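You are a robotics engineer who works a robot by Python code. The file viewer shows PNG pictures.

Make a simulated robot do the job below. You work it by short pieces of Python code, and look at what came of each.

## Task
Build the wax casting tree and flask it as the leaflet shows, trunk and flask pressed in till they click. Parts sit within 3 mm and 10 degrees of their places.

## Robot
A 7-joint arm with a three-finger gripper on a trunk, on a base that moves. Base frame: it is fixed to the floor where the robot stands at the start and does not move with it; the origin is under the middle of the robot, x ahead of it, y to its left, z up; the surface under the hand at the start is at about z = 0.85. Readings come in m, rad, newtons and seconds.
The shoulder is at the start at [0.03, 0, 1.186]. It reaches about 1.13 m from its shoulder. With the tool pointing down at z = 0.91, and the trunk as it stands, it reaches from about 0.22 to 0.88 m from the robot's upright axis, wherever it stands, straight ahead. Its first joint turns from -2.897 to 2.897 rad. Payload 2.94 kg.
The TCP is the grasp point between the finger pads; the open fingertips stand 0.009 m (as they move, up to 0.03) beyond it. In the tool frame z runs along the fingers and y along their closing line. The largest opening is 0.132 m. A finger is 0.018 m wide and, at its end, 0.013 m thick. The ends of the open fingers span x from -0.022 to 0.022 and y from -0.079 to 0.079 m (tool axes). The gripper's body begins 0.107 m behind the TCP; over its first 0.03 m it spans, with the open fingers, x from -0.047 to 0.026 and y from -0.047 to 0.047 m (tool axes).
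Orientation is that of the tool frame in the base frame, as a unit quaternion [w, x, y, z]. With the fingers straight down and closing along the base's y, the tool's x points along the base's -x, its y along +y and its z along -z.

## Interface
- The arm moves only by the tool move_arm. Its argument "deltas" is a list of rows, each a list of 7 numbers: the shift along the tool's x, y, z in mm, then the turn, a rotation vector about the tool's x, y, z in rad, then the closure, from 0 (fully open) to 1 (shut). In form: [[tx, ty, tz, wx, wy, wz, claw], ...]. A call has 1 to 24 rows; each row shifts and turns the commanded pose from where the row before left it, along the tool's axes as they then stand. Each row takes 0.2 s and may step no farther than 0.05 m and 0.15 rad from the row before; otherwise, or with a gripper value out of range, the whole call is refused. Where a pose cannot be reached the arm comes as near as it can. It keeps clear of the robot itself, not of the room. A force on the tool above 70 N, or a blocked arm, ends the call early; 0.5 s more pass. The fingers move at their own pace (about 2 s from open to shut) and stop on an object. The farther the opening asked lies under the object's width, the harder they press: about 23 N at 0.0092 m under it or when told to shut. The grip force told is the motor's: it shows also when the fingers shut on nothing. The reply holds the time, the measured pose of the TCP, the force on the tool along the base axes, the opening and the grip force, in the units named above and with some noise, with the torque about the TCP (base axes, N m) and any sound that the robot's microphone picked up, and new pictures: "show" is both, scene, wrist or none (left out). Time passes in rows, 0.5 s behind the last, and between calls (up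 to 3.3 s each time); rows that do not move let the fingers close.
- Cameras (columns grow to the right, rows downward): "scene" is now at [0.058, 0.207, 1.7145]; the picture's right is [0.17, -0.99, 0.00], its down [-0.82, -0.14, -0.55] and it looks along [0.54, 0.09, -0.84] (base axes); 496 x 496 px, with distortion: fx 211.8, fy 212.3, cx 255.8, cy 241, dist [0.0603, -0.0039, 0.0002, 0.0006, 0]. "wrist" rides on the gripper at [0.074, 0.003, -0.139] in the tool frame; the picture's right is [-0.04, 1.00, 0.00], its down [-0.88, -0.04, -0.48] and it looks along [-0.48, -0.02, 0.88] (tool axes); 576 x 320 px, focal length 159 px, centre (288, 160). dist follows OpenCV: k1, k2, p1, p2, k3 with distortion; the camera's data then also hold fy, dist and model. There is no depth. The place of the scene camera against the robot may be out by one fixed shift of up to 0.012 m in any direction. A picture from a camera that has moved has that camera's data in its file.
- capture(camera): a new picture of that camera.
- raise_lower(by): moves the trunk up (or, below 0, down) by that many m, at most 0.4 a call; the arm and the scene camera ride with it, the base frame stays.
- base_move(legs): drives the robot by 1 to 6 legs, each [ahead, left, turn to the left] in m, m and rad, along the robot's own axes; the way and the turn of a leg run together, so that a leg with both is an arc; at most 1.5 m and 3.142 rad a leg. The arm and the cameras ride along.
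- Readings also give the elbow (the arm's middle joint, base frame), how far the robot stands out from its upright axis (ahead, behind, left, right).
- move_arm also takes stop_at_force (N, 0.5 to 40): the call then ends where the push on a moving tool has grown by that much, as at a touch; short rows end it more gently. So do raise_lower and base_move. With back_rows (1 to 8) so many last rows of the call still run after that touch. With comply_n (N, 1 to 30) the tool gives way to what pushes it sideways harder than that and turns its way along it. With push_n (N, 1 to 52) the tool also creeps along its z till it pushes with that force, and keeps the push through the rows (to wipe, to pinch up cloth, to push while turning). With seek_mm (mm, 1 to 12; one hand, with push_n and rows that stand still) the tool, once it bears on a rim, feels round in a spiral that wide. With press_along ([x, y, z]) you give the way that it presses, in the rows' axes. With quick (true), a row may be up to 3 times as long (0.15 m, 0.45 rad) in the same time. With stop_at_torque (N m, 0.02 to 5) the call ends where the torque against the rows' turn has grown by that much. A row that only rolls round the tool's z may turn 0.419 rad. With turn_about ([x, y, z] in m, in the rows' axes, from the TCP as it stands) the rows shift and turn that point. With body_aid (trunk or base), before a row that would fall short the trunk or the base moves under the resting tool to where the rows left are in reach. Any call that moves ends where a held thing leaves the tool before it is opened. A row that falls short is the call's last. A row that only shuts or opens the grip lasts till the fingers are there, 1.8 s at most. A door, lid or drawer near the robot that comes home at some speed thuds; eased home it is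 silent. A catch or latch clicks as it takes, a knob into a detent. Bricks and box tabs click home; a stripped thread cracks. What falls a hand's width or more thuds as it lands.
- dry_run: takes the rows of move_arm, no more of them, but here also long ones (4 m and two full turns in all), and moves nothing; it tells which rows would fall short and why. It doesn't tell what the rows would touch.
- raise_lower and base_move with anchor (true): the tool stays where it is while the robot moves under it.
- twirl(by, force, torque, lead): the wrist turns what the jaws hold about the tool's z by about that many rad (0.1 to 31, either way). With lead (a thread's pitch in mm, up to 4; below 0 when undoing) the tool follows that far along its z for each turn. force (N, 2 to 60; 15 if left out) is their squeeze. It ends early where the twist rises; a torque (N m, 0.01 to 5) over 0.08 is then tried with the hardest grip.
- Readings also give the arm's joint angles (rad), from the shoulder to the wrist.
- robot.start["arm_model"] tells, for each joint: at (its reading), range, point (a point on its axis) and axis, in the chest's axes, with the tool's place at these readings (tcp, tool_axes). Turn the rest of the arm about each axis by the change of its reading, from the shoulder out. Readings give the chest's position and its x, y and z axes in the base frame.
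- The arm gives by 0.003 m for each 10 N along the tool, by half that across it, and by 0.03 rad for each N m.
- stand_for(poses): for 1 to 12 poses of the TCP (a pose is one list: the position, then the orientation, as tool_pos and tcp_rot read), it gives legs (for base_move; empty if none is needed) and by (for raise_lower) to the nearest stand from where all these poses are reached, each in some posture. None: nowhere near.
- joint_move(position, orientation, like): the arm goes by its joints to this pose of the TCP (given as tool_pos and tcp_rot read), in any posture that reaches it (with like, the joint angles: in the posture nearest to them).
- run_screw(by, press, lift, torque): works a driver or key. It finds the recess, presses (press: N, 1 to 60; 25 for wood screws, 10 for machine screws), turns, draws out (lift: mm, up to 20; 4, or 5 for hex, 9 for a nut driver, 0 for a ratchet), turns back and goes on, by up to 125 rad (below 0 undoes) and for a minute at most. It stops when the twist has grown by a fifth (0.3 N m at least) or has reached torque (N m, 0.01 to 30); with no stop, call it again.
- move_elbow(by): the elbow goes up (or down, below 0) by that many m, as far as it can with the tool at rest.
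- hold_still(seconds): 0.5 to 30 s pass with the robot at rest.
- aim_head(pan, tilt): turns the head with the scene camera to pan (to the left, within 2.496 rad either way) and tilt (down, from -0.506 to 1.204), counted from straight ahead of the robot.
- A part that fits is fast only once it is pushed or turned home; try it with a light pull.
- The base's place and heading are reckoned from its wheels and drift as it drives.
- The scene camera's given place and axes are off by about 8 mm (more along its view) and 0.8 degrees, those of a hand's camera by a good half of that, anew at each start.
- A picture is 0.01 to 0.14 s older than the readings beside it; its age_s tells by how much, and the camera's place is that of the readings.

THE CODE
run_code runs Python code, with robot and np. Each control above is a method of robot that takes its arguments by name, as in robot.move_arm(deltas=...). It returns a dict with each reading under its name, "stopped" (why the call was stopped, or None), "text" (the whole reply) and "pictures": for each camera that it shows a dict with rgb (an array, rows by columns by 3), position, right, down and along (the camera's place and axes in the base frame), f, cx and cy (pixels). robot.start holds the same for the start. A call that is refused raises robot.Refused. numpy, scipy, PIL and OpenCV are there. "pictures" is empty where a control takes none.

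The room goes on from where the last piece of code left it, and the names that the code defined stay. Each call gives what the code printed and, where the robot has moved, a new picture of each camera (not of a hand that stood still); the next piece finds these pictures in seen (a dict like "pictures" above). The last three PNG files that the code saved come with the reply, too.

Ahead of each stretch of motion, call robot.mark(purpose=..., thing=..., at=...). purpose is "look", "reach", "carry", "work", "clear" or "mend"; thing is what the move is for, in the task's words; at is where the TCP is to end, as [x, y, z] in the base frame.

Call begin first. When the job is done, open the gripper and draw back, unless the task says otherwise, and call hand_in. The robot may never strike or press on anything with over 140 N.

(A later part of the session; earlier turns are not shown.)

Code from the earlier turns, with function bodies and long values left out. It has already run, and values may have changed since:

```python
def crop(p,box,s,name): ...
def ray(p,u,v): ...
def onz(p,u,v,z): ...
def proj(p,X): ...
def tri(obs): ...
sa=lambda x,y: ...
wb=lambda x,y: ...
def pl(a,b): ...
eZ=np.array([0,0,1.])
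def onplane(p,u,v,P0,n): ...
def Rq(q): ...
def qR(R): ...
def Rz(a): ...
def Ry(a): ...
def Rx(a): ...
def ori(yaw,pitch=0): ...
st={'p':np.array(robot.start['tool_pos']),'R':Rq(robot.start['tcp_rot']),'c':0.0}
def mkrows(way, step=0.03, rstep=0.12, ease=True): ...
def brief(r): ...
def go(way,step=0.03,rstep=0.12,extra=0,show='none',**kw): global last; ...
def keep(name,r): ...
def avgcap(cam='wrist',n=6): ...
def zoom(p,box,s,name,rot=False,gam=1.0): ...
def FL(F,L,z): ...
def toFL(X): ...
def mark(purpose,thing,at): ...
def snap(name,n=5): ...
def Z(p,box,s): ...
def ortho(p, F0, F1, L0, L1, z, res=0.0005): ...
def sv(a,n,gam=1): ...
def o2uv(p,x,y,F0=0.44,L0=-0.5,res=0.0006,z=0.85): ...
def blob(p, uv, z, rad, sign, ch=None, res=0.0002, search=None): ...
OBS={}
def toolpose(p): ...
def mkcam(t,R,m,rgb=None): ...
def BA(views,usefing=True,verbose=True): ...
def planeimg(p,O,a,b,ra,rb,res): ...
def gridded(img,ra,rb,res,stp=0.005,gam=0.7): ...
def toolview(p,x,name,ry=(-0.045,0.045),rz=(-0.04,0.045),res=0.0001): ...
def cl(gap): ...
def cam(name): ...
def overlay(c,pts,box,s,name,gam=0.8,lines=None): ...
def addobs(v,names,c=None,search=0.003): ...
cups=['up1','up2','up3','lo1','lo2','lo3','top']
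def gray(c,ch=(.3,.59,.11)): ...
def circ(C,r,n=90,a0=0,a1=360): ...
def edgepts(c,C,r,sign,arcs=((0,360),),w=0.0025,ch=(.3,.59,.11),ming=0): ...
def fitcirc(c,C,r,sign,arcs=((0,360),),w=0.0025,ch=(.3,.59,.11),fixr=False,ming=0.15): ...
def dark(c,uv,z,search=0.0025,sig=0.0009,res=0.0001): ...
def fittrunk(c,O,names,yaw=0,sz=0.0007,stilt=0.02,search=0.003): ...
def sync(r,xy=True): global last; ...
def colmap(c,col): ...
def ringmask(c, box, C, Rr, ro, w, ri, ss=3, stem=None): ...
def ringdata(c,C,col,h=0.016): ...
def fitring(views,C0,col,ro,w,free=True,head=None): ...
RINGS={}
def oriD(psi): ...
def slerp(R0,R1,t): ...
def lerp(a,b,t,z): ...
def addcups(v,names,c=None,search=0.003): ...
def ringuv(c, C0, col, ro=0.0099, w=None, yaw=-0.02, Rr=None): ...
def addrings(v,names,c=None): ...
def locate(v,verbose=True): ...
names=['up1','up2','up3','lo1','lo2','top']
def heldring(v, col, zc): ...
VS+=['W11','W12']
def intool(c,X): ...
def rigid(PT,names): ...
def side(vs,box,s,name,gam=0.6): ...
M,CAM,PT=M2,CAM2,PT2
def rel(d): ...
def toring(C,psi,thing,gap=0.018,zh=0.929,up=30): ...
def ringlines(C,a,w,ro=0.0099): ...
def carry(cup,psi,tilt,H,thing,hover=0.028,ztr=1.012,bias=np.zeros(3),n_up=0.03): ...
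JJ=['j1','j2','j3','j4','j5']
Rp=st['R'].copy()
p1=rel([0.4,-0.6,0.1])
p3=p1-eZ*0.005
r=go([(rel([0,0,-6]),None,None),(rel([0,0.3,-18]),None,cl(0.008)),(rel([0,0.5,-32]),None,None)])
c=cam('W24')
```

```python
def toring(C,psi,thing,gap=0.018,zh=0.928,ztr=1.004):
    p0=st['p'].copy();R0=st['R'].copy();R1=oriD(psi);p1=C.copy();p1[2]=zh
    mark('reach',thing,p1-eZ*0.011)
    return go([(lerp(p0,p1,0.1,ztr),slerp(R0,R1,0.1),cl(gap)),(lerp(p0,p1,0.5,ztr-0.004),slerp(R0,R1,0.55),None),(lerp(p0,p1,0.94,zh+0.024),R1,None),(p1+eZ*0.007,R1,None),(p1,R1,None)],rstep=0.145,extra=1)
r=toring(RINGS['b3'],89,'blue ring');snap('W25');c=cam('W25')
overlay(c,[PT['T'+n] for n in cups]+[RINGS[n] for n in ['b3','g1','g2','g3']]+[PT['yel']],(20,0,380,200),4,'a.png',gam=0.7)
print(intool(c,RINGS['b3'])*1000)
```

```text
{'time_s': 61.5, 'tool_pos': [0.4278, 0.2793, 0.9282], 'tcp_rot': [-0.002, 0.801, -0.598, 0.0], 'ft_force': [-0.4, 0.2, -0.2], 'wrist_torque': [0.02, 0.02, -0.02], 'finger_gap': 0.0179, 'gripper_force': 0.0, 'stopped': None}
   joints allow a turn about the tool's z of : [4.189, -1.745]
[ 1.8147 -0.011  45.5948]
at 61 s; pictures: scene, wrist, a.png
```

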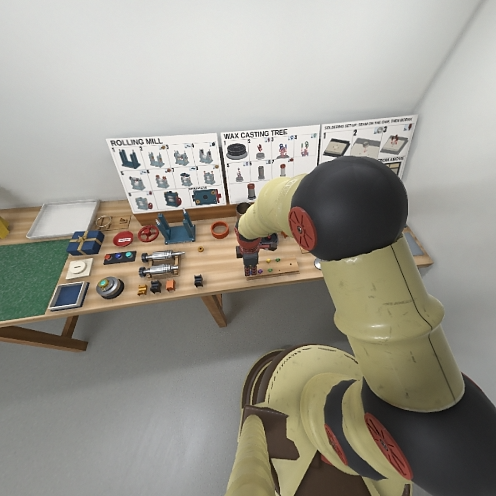

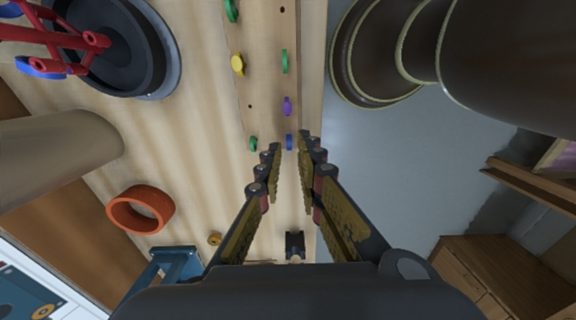

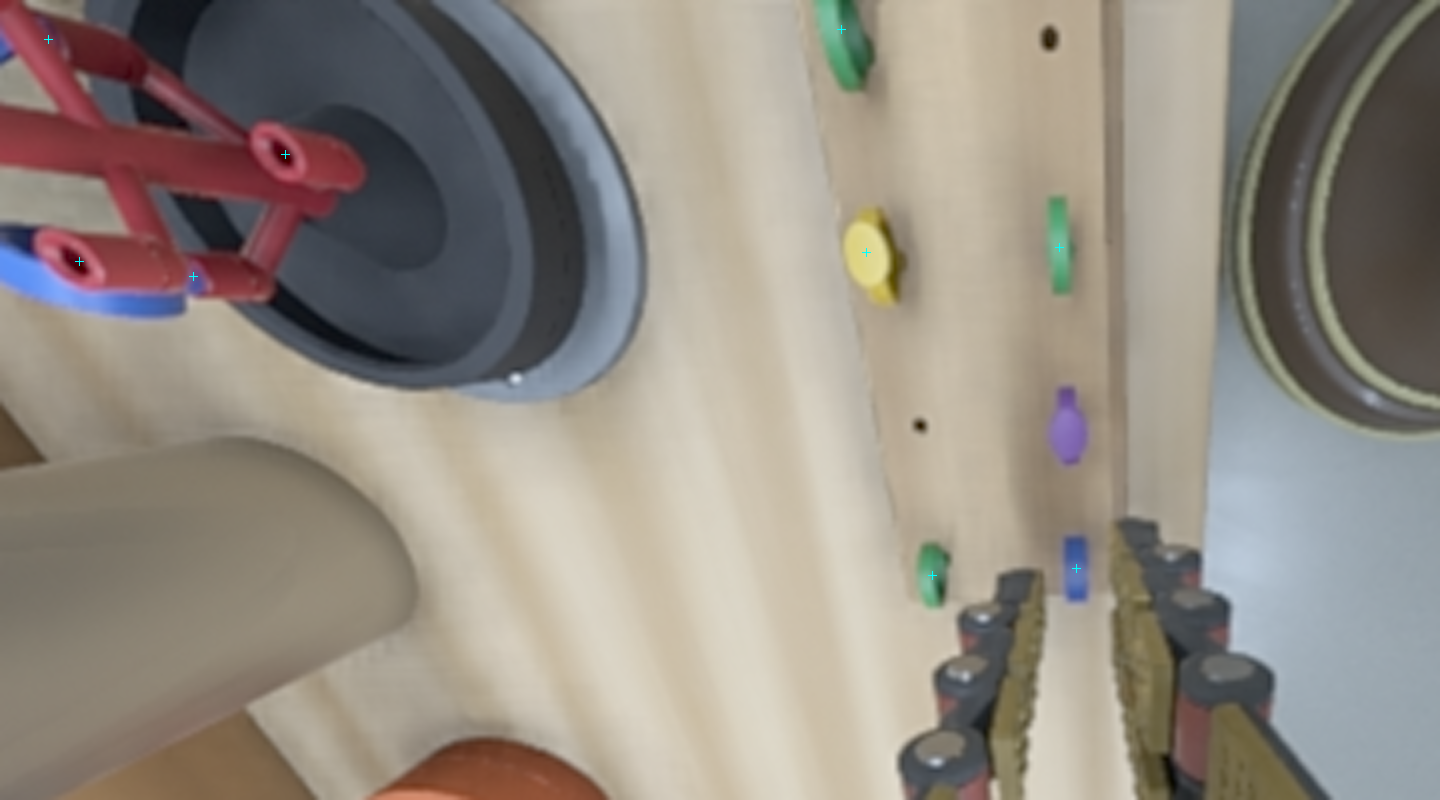

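```python
z_=Z(None,(20,0),4)
OBS['Tlo1']['W25']=np.array(z_(279,153)[1:]);OBS['Tup2']['W25']=np.array(z_(70,258)[1:])
addrings('W25',['g2','g3','b3']);addobs('W25',['yel','nut']);c=locate('W25')
print(intool(c,RINGS['b3'])*1000);H=heldring('W25','blue',c['t'][2]-0.8827)
overlay(c,[PT['Tlo2']],(5,45,100,95),14,'a.png',gam=0.7,lines=ringlines(PT['Tlo2']+eZ*0.0135,np.radians(60),0.0067))
addcups('W24',['lo1','up2','up1','top']);addobs('W24',JJ);locate('W24')
VS2=VS+['W13','W17','W18','W20','W24','W25']
M2,CAM2,PT2=BA(VS2,verbose=False);print(M,M2);rigid(PT2,names);print({n:toFL(PT2[n]) for n in RINGS})
print(intool(CAM2['W25'],PT2['b3'])*1000,intool(CAM2['W20'],PT2['Tlo2'])*1000)
```

```text
skip W25 b3 0.10159479826688766
W25 corr [ 0.0322 -0.0349 -0.9352 -0.1744  0.8001  1.4077] {'nut': 0.09, 'yel': 0.43, 'Tup2': 0.35, 'Tlo1': 0.25, 'g2': 0.08, 'g3': 0.11}
[ 1.7716 -0.0276 44.6596]
held [ 1.9885 -0.     44.75  ] r 9.291613985699648 w 6.59999999999996
W24 corr [ 0.0044  0.2835  0.026  -0.1274 -0.7518  1.2974] {'j1': 0.15, 'j2': 0.08, 'j3': 0.26, 'j4': 0.11, 'j5': 0.11, 'Tup1': 0.17, 'Tup2': 0.09, 'Tlo1': 0.08, 'Ttop': 0.1}
[-0.0009 -0.0019  0.003  -0.0009  0.0108 -0.001   0.0007 -0.5237 -0.5119] [-0.001  -0.0021  0.0032 -0.0025  0.0115 -0.0017  0.0006 -0.3604 -0.6225]
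tree [0.6599 0.0309 0.9126] [ 0.0012  0.0019 -0.0031] 0.8749998605776337
{'b1': array([0.491 , 0.0111, 0.8829]), 'b2': array([0.5361, 0.0948, 0.882 ]), 'b3': array([0.492 , 0.137 , 0.8826]), 'g1': array([0.535, 0.011, 0.883]), 'g2': array([0.4914, 0.0532, 0.8822]), 'g3': array([0.5361, 0.1366, 0.8824])}
[ 1.4917 -0.0374 45.3657] [-0.6815  0.4556 63.7389]
at 61 s; pictures: a.png
```

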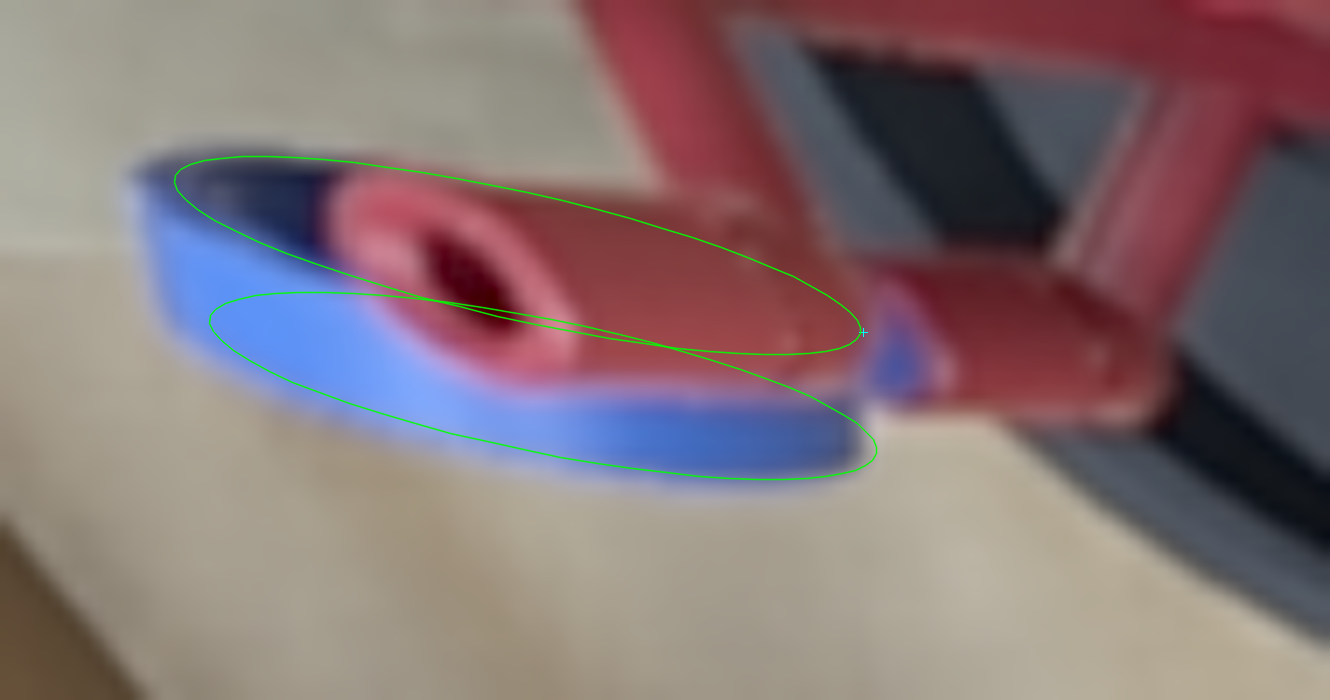

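```python
pg=rel([1.5,0,10.7]);mark('reach','blue ring',pg)
r=go([(pg,None,None),(None,None,1.0)],step=0.006,extra=1);snap('W26')
addrings('W26',['g2','g3']);addobs('W26',['yel','nut']);addcups('W26',['lo1','up2']);c=locate('W26')
print(intool(c,RINGS['b3'])*1000);zc3=c['t'][2]-0.8827;H=heldring('W26','blue',zc3)
assert 0.006<r['finger_gap']<0.0075 and abs(H[0])<0.002
r=carry('lo1',90,5.0,H,'blue ring');snap('W27');c=cam('W27')
overlay(c,[PT['T'+n] for n in cups],(235,90,345,190),9,'a.png',gam=0.7)
print(intool(c,PT['Tlo1'])*1000)
side(['W26','W27','W19'],(272,122,306,166),14,'b.png')
```

```text
{'time_s': 63.3, 'tool_pos': [0.429, 0.2775, 0.9172], 'tcp_rot': [-0.002, 0.801, -0.598, 0.0], 'ft_force': [0.6, 0.3, 0.8], 'wrist_torque': [0.01, -0.05, 0.02], 'finger_gap': 0.0068, 'gripper_force': 23.2, 'stopped': None}
   mean force : [0.29, -0.44, 1.05]
   joints allow a turn about the tool's z of : [4.189, -1.745]
W26 corr [-0.0401 -0.4273 -0.4546 -1.2589  0.3189  0.5213] {'nut': 0.29, 'yel': 0.33, 'Tup2': 0.11, 'Tlo1': 0.24, 'g2': 0.18, 'g3': 0.21}
[-0.343   0.5971 34.5503]
held [-0.0878  0.05   34.6358] r 9.174768599028999 w 4.89999999999997
{'time_s': 66.6, 'tool_pos': [0.5953, 0.2192, 0.9749], 'tcp_rot': [-0.037, 0.803, -0.595, 0.026], 'ft_force': [-0.3, -0.6, -0.8], 'wrist_torque': [-0.01, 0.01, -0.04], 'finger_gap': 0.0068, 'gripper_force': 22.8, 'stopped': None}
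   joints allow a turn about the tool's z of : [4.363, -1.396]
[-0.4708  1.7831 62.66  ]
at 67 s; pictures: scene, wrist, a.png, b.png
```

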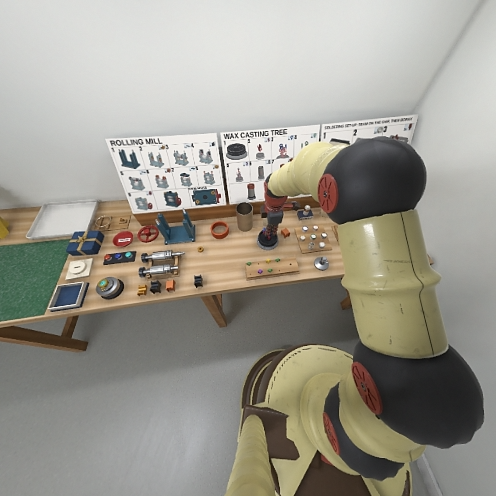

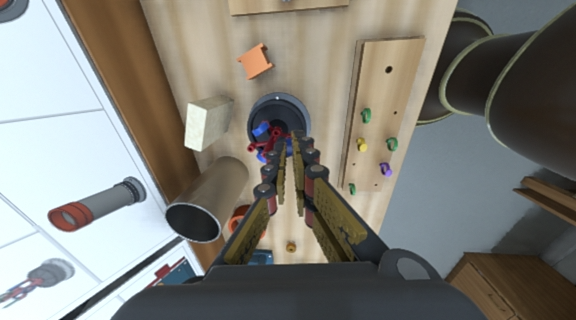

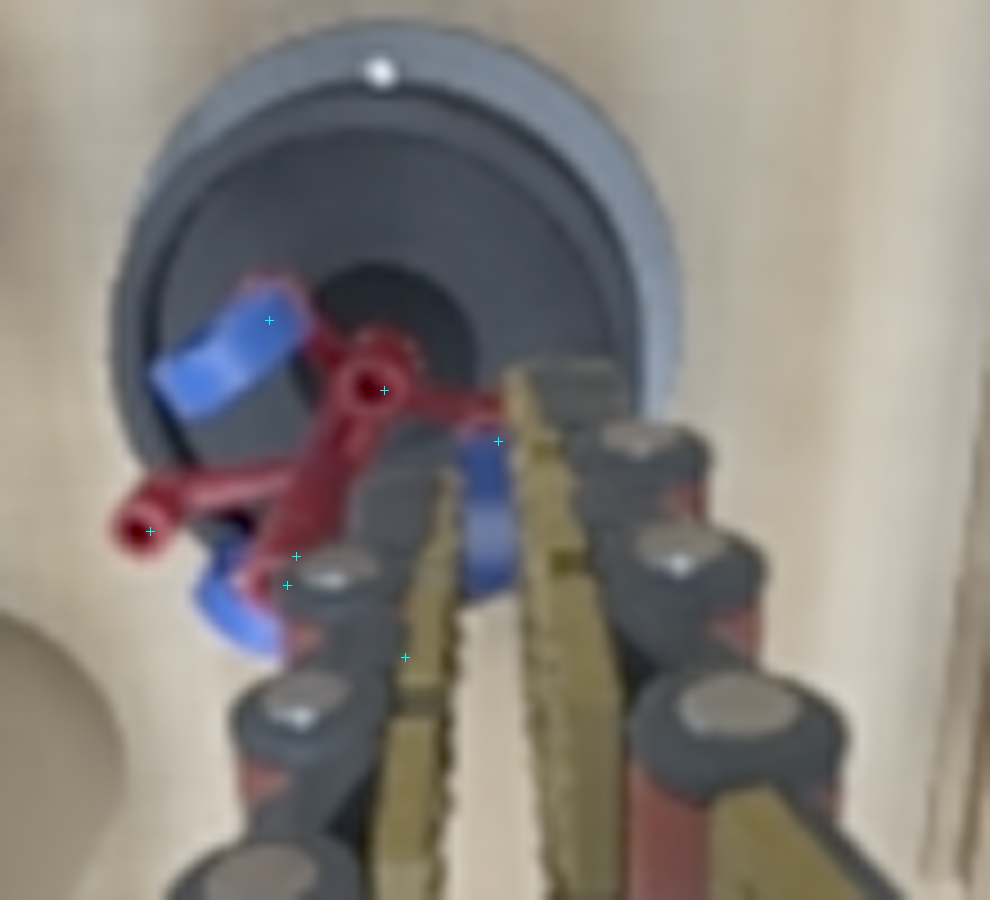

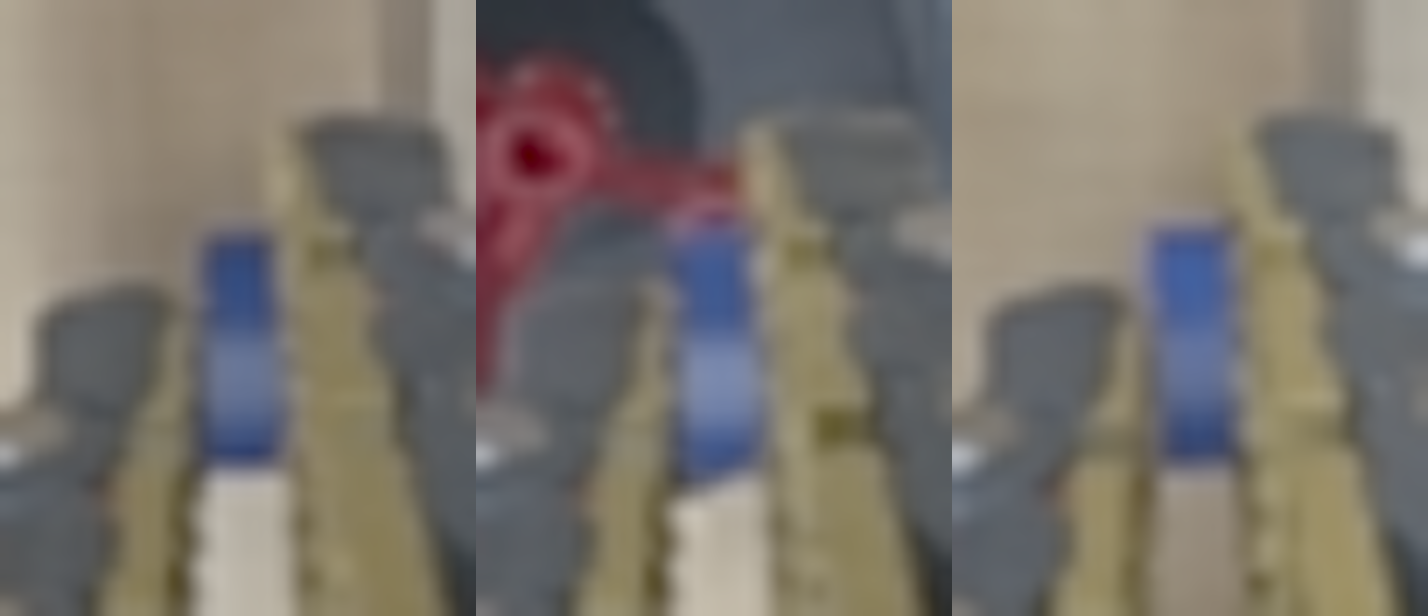

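```python
PT['rhole']=FL(0.5122,-0.0429,0.869)
addcups('W27',['up1','up3']);addobs('W27',['yel','rhole']);addrings('W27',['g1','g2','g3']);c=locate('W27')
print(intool(c,PT['Tlo1'])*1000,intool(c,PT['Ttop'])*1000)
for v,arcs in [('W20',((120,260),)),('W27',((-120,20),)),('W13',((0,140),))]:
    C,rr,e,n=fitcirc(CAM[v],FL(0.660,0.0308,0.878),0.0400,1,arcs,fixr=True);print(v,toFL(C),rr,e,n)
overlay(c,[PT['T'+n] for n in cups],(240,110,310,170),14,'a.png',gam=0.7,lines=ringlines(PT['Tlo2']+eZ*0.014,np.radians(60),0.0067)+ringlines(PT['Tlo3']+eZ*0.014,np.radians(-60),0.0067)+[circ(PT['Tlo1'],0.004)])
```

```text
skip W27 g2 0.14754468202590942
W27 corr [-1.6395 -0.1073 -0.6422 -0.1408  0.0354 -1.0907] {'yel': 0.49, 'rhole': 0.09, 'Tup1': 0.13, 'Tup3': 0.18, 'g1': 0.15, 'g3': 0.47}
[-0.1101  0.1272 62.1656] [ -0.2415 -25.6763  16.3996]
W20 [0.66   0.0297 0.878 ] 0.04 0.1861331081609019 47
W27 [0.6608 0.0316 0.878 ] 0.04 0.18617352668072462 47
W13 [0.6589 0.0315 0.878 ] 0.04 0.21512323789846244 47
at 67 s; pictures: a.png
```

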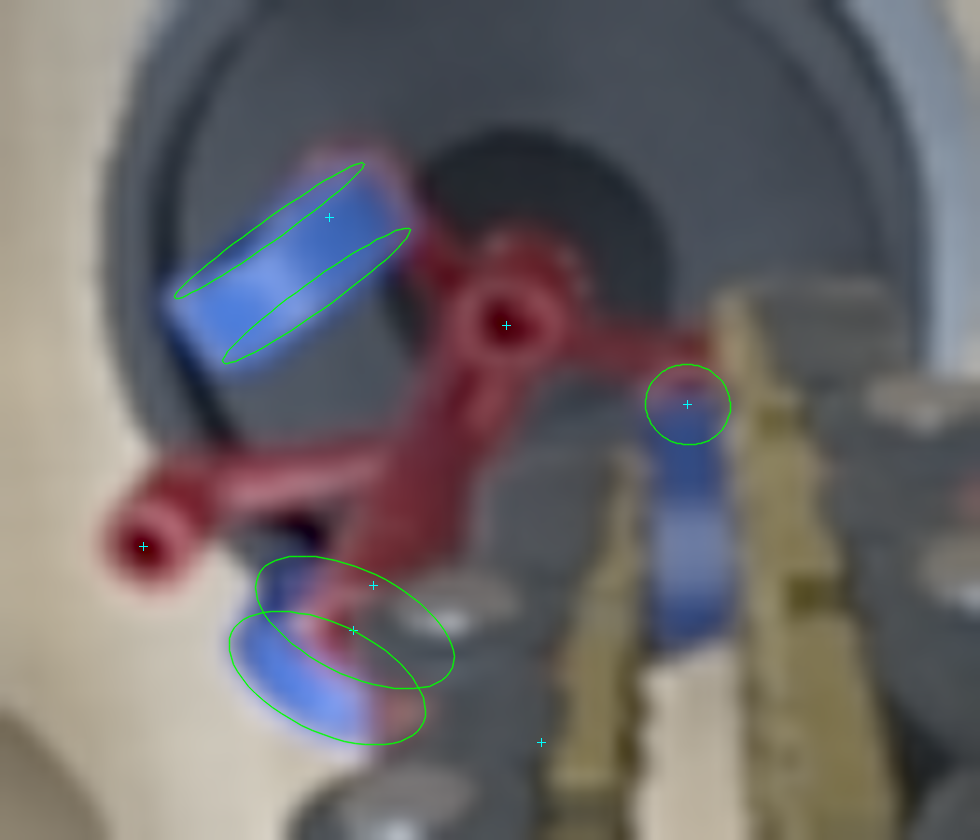

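```python
Rp=st['R'].copy()
p2=rel([0,0.1,7.0]);p3=p2-eZ*0.0036
mark('carry','blue ring',p3)
r=go([(p2,None,None),(p3,None,None)],step=0.0024,extra=2,stop_at_force=7);snap('W28')
addcups('W28',['up1','up3']);addobs('W28',['yel','rhole']);addrings('W28',['g1','g3']);c=locate('W28')
print(intool(c,PT['Tlo1'])*1000,intool(c,PT['Ttop'])*1000)
side(['W27','W28','W15'],(255,122,306,172),10,'a.png')
```

```text
{'time_s': 68.2, 'tool_pos': [0.5955, 0.2189, 0.9645], 'tcp_rot': [-0.037, 0.803, -0.594, 0.028], 'ft_force': [2.3, -2.5, 1.2], 'wrist_torque': [-0.11, -0.13, 0.02], 'finger_gap': 0.0068, 'gripper_force': 22.9, 'stopped': None}
   mean force : [2.13, -1.89, 1.25]
   joints allow a turn about the tool's z of : [4.363, -1.396]
W28 corr [-0.3134 -0.0839 -0.0053 -0.1926  0.2538 -0.8405] {'yel': 0.66, 'rhole': 0.11, 'Tup1': 0.1, 'Tup3': 0.09, 'g1': 0.18, 'g3': 0.38}
[ 0.0535 -0.1434 52.2014] [ -0.0073 -26.0387   6.4872]
at 68 s; pictures: scene, wrist, a.png
```

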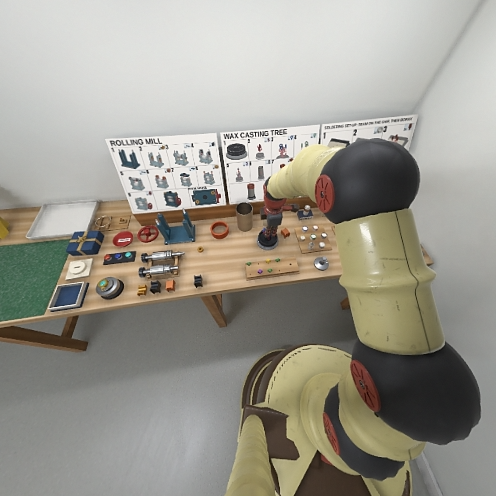

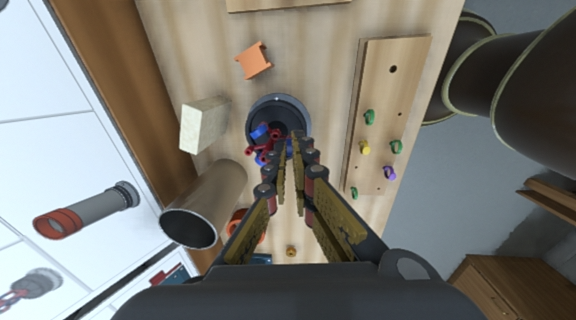

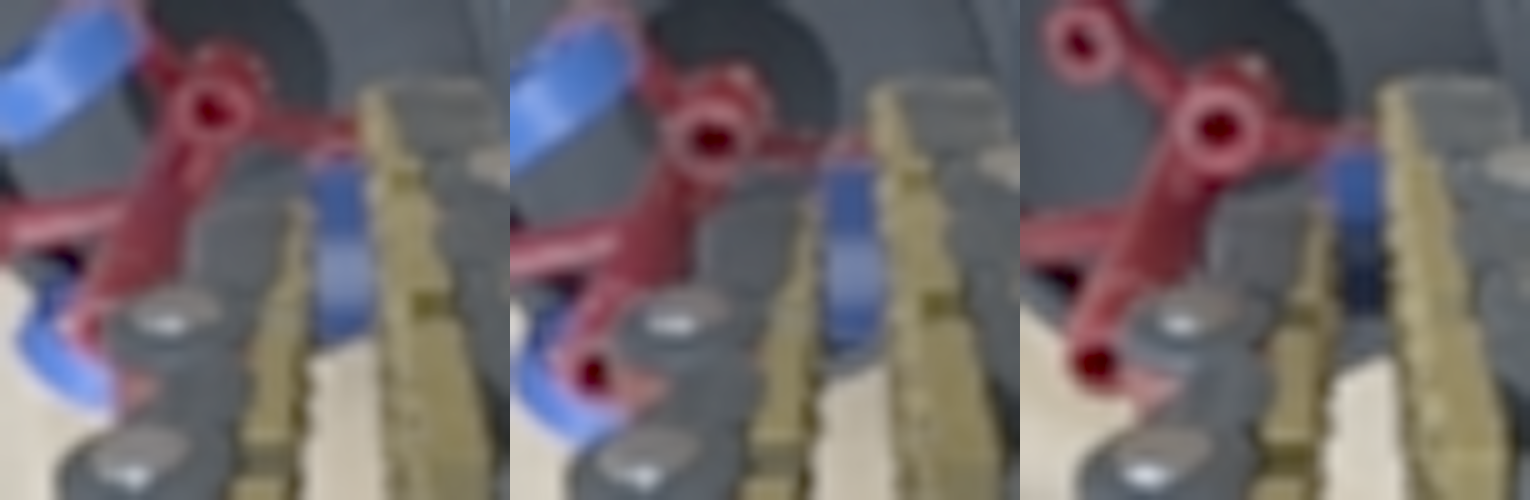

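```python
r=go([(rel([0.3,-0.1,0.7]),None,None)])
mark('clear','blue ring',rel([0,0,-32]))
r=go([(None,None,cl(0.0085)),(rel([0,0.1,-5]),None,None),(rel([0,0.5,-17]),None,None),(rel([0,0.5,-32]),None,None)]);snap('W29')
addcups('W29',['up1','up3','top']);addobs('W29',['yel','rhole']);addrings('W29',['g1','g3']);c=locate('W29')
AZ={'lo1':180,'lo2':60,'lo3':-60,'up1':-120,'up2':120,'up3':0}
def rl(ns): return sum([ringlines(PT['T'+n]+eZ*0.014,np.radians(AZ[n]),0.0067 if n[0]=='l' else 0.004) for n in ns],[])
overlay(c,None,(240,100,310,165),14,'a.png',gam=0.7,lines=rl(['lo1','lo2','lo3']))
```

```text
{'time_s': 68.8, 'tool_pos': [0.5965, 0.2181, 0.9639], 'tcp_rot': [-0.037, 0.803, -0.594, 0.026], 'ft_force': [1.1, -1.2, 0.6], 'wrist_torque': [-0.03, -0.06, -0.03], 'finger_gap': 0.0068, 'gripper_force': 22.5, 'stopped': None}
   joints allow a turn about the tool's z of : [4.363, -1.396]
{'time_s': 70.1, 'tool_pos': [0.5906, 0.2182, 0.9954], 'tcp_rot': [-0.037, 0.803, -0.594, 0.026], 'ft_force': [-0.3, 0.1, 0.4], 'wrist_torque': [0.0, 0.0, 0.01], 'finger_gap': 0.008, 'gripper_force': 0.0, 'stopped': None}
   joints allow a turn about the tool's z of : [4.363, -1.396]
W29 corr [-0.7946 -0.3841 -0.0007 -0.1399  0.4402 -0.6203] {'yel': 0.54, 'rhole': 0.05, 'Tup1': 0.14, 'Tup3': 0.09, 'Ttop': 0.13, 'g1': 0.24, 'g3': 0.24}
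at 70 s; pictures: scene, wrist, a.png
```

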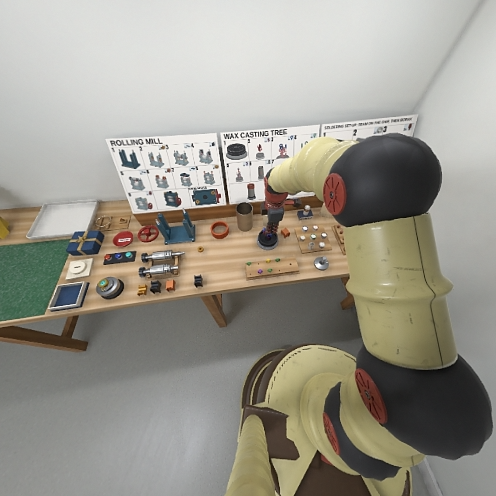

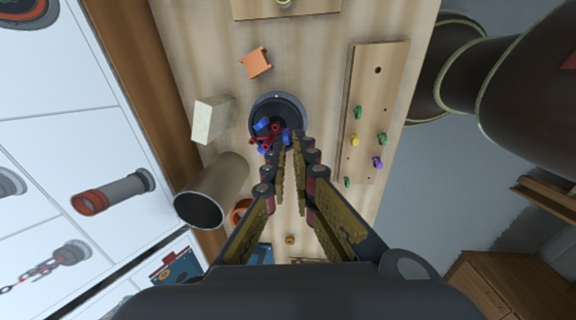

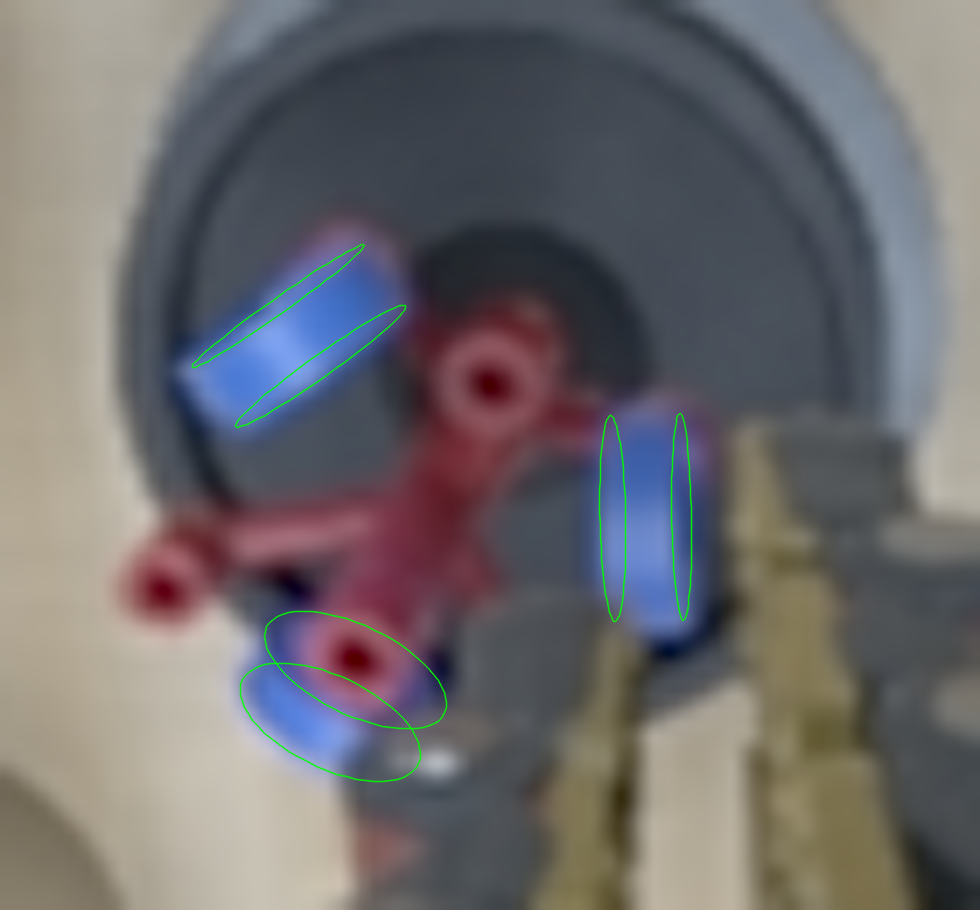

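```python
r=toring(RINGS['g1'],89,'green ring',gap=0.016,zh=0.926,ztr=1.0);snap('W30');c=cam('W30')
overlay(c,[PT['T'+n] for n in cups],(10,60,220,190),7,'a.png',gam=0.7,lines=rl(['lo1','lo2','lo3']))
print(intool(c,RINGS['g1'])*1000);H=heldring('W30','green',c['t'][2]-0.8827)
```

```text
{'time_s': 72.2, 'tool_pos': [0.5076, 0.1713, 0.9254], 'tcp_rot': [-0.003, 0.801, -0.598, 0.001], 'ft_force': [-0.2, 0.5, 0.4], 'wrist_torque': [0.01, -0.03, -0.01], 'finger_gap': 0.0158, 'gripper_force': 0.0, 'stopped': None}
   joints allow a turn about the tool's z of : [4.363, -1.396]
[ 0.6798  0.852  41.4218]
held [ 1.7416  0.6    42.275 ] r 9.223085066045039 w 4.199999999999974
at 72 s; pictures: scene, wrist, a.png
```

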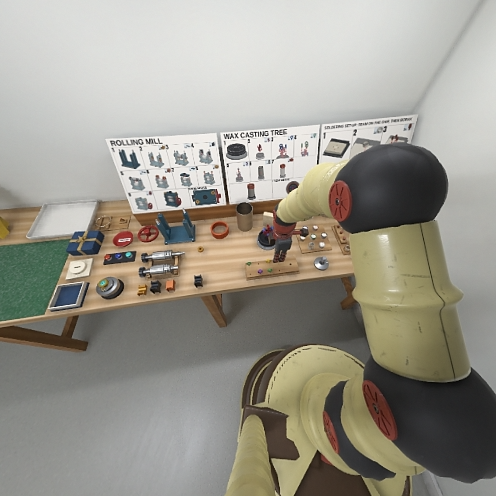

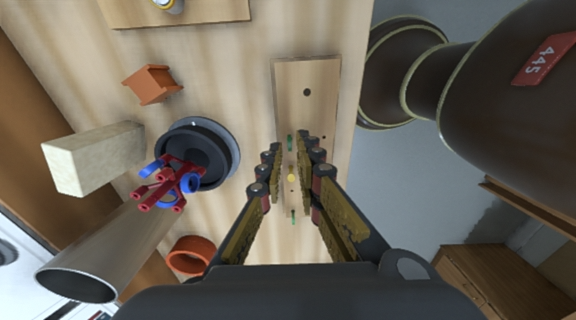

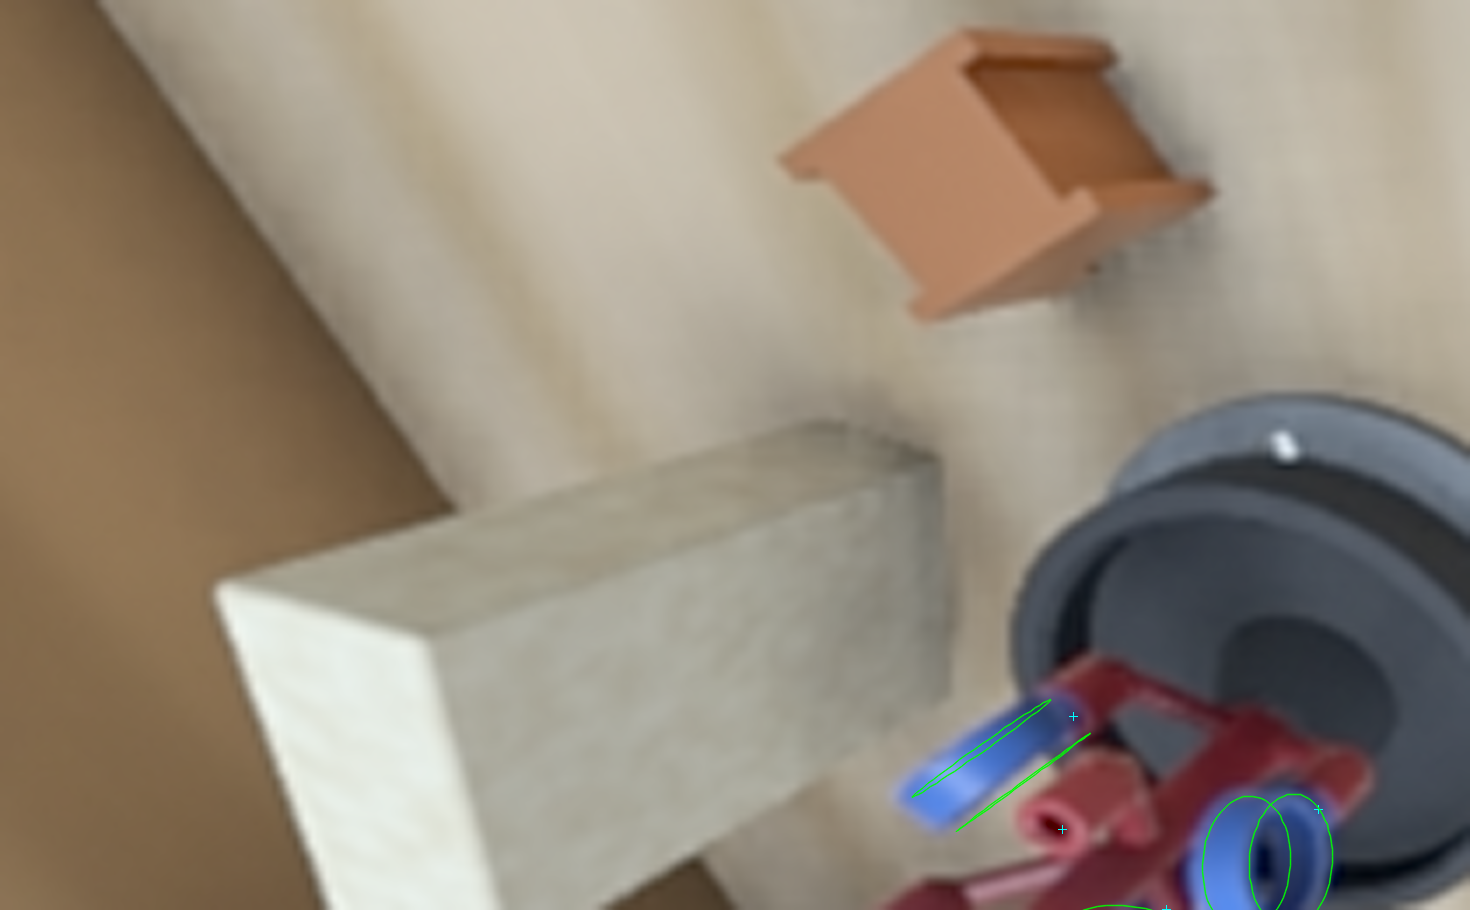

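```python
addcups('W30',['up1','up2','up3','top']);addobs('W30',['rhole']);c=locate('W30')
overlay(c,[PT['T'+n] for n in cups],(125,145,215,220),13,'a.png',gam=0.7,lines=rl(['lo1','lo2','lo3']))
print(intool(c,RINGS['g1'])*1000);H=heldring('W30','green',c['t'][2]-0.8827)
```

```text
W30 corr [-1.0015  0.7331 -0.1265  0.3917  1.5568 -2.9687] {'rhole': 0.94, 'Tup1': 0.03, 'Tup2': 0.21, 'Tup3': 0.17, 'Ttop': 0.2}
[ 1.6991  0.0356 41.2998]
held [ 1.7418  0.6    42.1484] r 9.222164875948422 w 4.199999999999974
at 72 s; pictures: a.png
```

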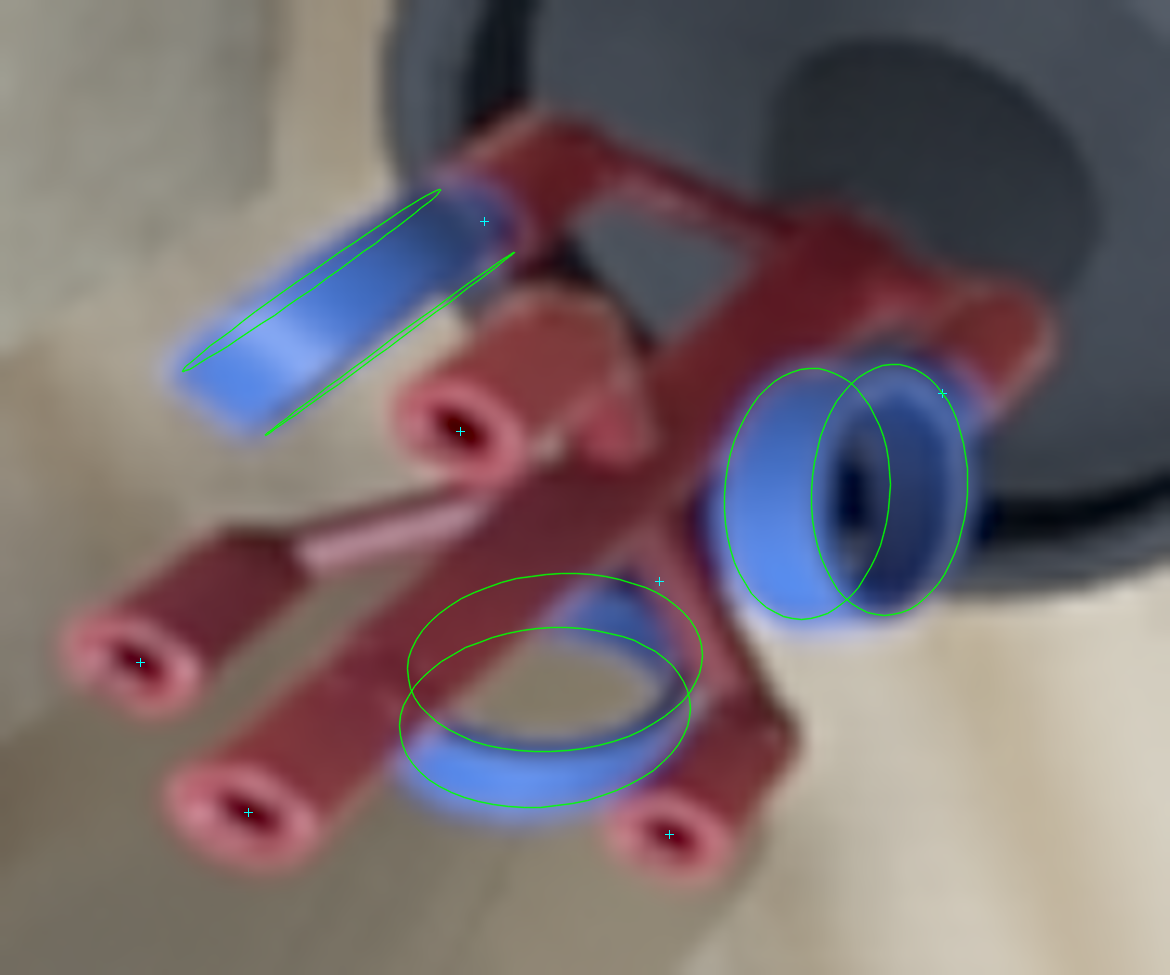

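```python
pg=rel([1.5,0.5,10.2]);mark('reach','green ring',pg)
r=go([(pg,None,None),(None,None,1.0)],step=0.006,extra=1);snap('W31')
addcups('W31',['up1','up2','up3','top']);addobs('W31',['rhole']);c=locate('W31')
print(intool(c,RINGS['g1'])*1000);zc=c['t'][2]-0.8827;H=heldring('W31','green',zc)
assert 0.0025<r['finger_gap']<0.006 and abs(H[0])<0.003
r=carry('up3',90,0,H,'green ring',hover=0.027,ztr=1.032);snap('W32');c=cam('W32')
overlay(c,[PT['T'+n] for n in cups],(245,90,355,190),9,'a.png',gam=0.7,lines=rl(['lo1','lo2','lo3']))
print(intool(c,PT['Tup3'])*1000)
side(['W31','W32'],(272,122,306,166),14,'b.png')
```

```text
{'time_s': 74.1, 'tool_pos': [0.5074, 0.1698, 0.9142], 'tcp_rot': [-0.002, 0.801, -0.599, 0.001], 'ft_force': [-0.9, 0.3, -0.1], 'wrist_torque': [0.02, 0.0, -0.01], 'finger_gap': 0.0044, 'gripper_force': 21.4, 'stopped': None}
   mean force : [0.3, -0.12, -0.13]
   joints allow a turn about the tool's z of : [4.538, -1.396]
W31 corr [-0.6317 -0.2304  0.9325 -0.1035  0.2873 -0.233 ] {'rhole': 0.21, 'Tup1': 0.21, 'Tup2': 0.33, 'Tup3': 0.15, 'Ttop': 0.11}
[-0.4768 -0.2247 31.9398]
held [ 0.6105 -0.05   32.7856] r 9.081174693659221 w 3.29999999999998
{'time_s': 77.4, 'tool_pos': [0.6395, 0.2343, 1.004], 'tcp_rot': [-0.001, 0.803, -0.596, 0.001], 'ft_force': [-0.1, -0.4, 1.6], 'wrist_torque': [0.02, -0.03, 0.03], 'finger_gap': 0.0044, 'gripper_force': 21.3, 'stopped': None}
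   joints allow a turn about the tool's z of : [4.363, -1.396]
[ 1.0915 -0.427  59.8626]
at 77 s; pictures: scene, wrist, a.png, b.png
```

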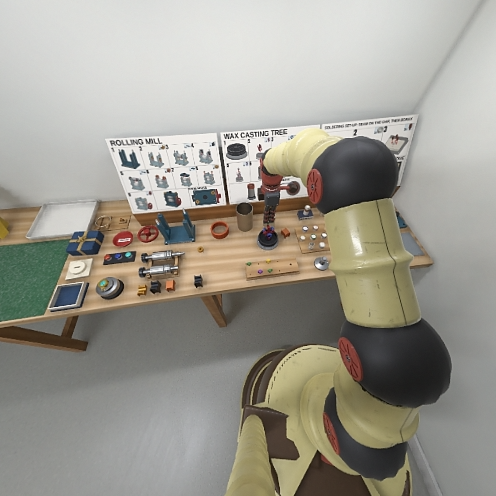

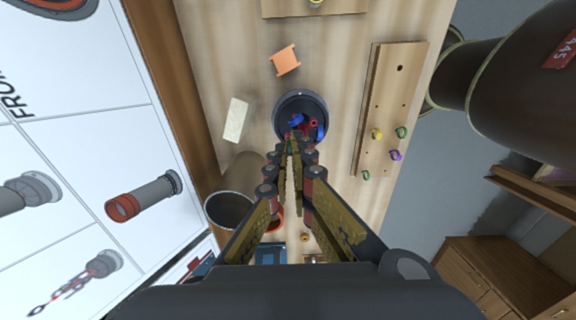

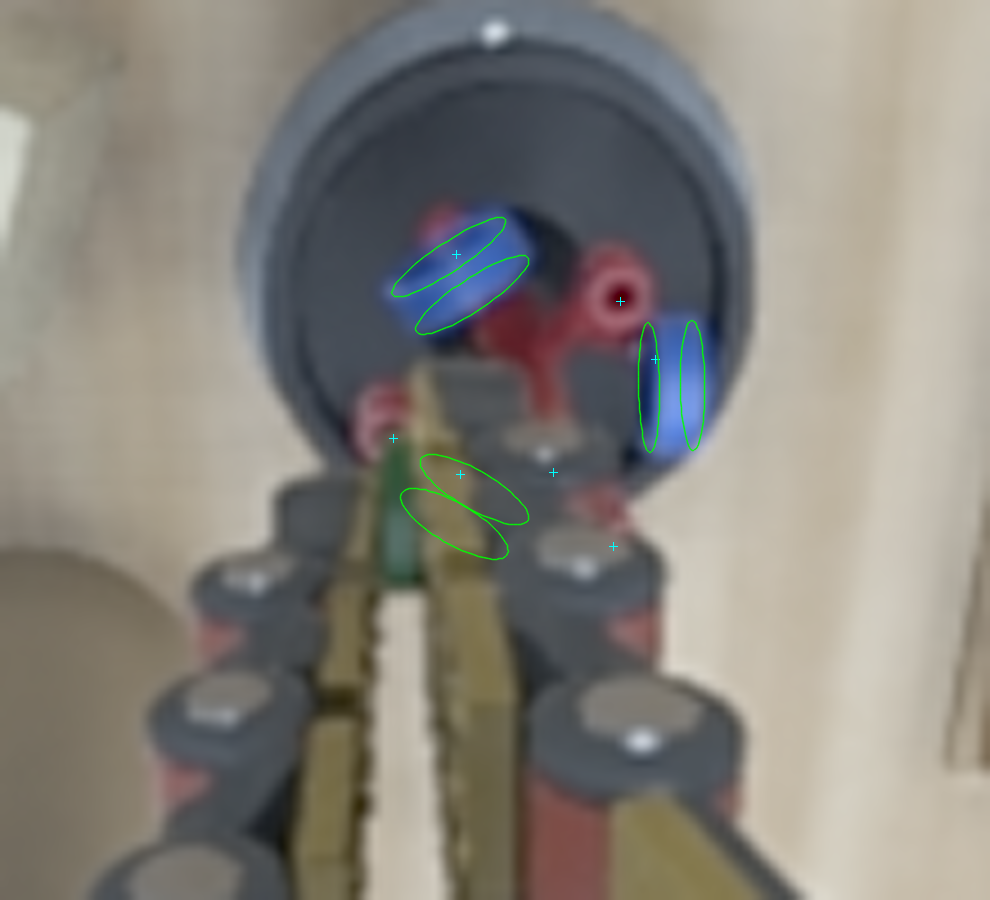

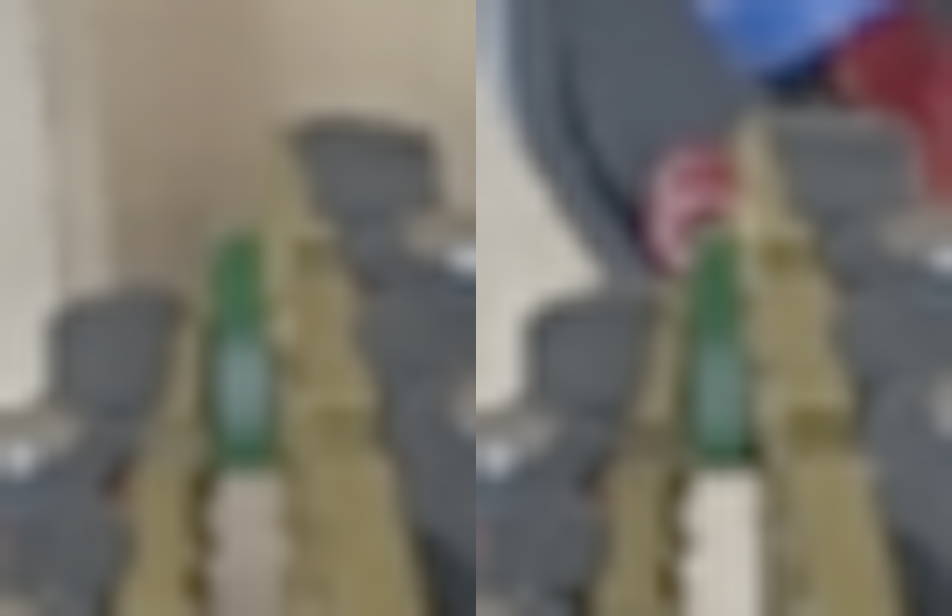

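```python
addcups('W32',['up1']);addobs('W32',['yel','rhole']);addrings('W32',['g2','g3']);c=locate('W32')
print(intool(c,PT['Tup3'])*1000,intool(c,PT['Ttop'])*1000);heldring('W32','green',zc)
overlay(c,[PT['Tup3'],PT['Tup1']],(272,112,325,165),18,'a.png',gam=0.7,lines=[circ(PT['Tup3'],0.004),circ(PT['Tup1'],0.004)])
```

```text
skip W32 g2 0.20942392945289612
W32 corr [-0.2712  0.2946  0.6791 -0.4051  1.1753 -1.0009] {'yel': 0.37, 'rhole': 0.32, 'Tup1': 0.31, 'g3': 0.23}
[ 1.4472 -0.6748 60.5426] [ 1.5751 20.7133 44.4376]
held [ 1.3351  0.05   32.7856] r 9.644437271412572 w 3.0999999999999814
at 77 s; pictures: a.png
```

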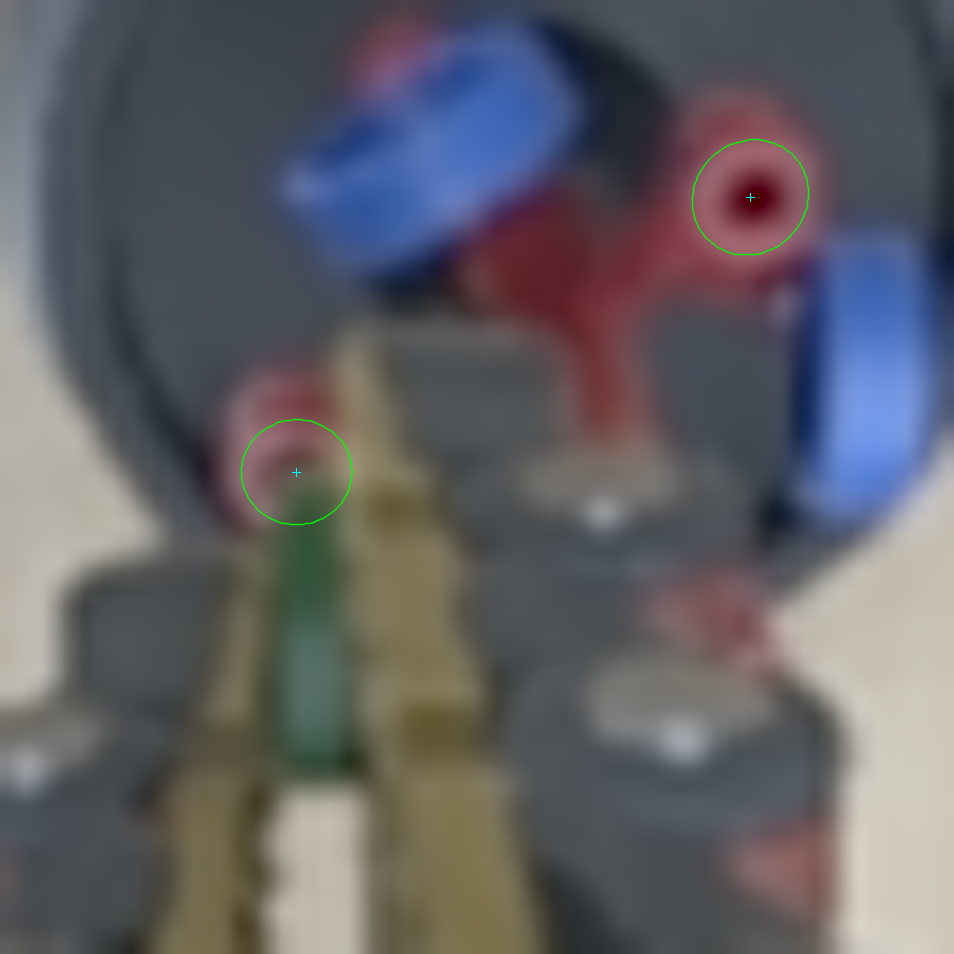

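```python
Rp=st['R'].copy()
p1=rel([0.7,-0.5,2.8]);p3=rel([0.7,-0.5,14.5])
mark('carry','green ring',p3)
r=go([(p1,None,None),(p3,None,None)],step=0.003,extra=2,stop_at_force=7);snap('W33')
addcups('W33',['up1']);addobs('W33',['yel','rhole']);addrings('W33',['g3']);c=locate('W33')
print(intool(c,PT['Tup3'])*1000,intool(c,PT['Ttop'])*1000)
side(['W32','W33'],(272,112,325,172),12,'a.png')
```

```text
{'time_s': 79.0, 'tool_pos': [0.6406, 0.2335, 0.9915], 'tcp_rot': [0.0, 0.803, -0.595, 0.0], 'ft_force': [-1.9, 0.3, 6.1], 'wrist_torque': [0.0, 0.05, -0.03], 'finger_gap': 0.0044, 'gripper_force': 21.2, 'stopped': None}
   mean force : [-1.28, -0.18, 4.82]
   joints allow a turn about the tool's z of : [4.363, -1.396]
W33 corr [-0.3622 -0.3613  0.8958 -1.1823  0.9906 -0.2903] {'yel': 0.37, 'rhole': 0.28, 'Tup1': 0.22, 'g3': 0.29}
[-0.0118  0.3839 47.8961] [ 0.1005 21.7804 31.8022]
at 79 s; pictures: scene, wrist, a.png
```

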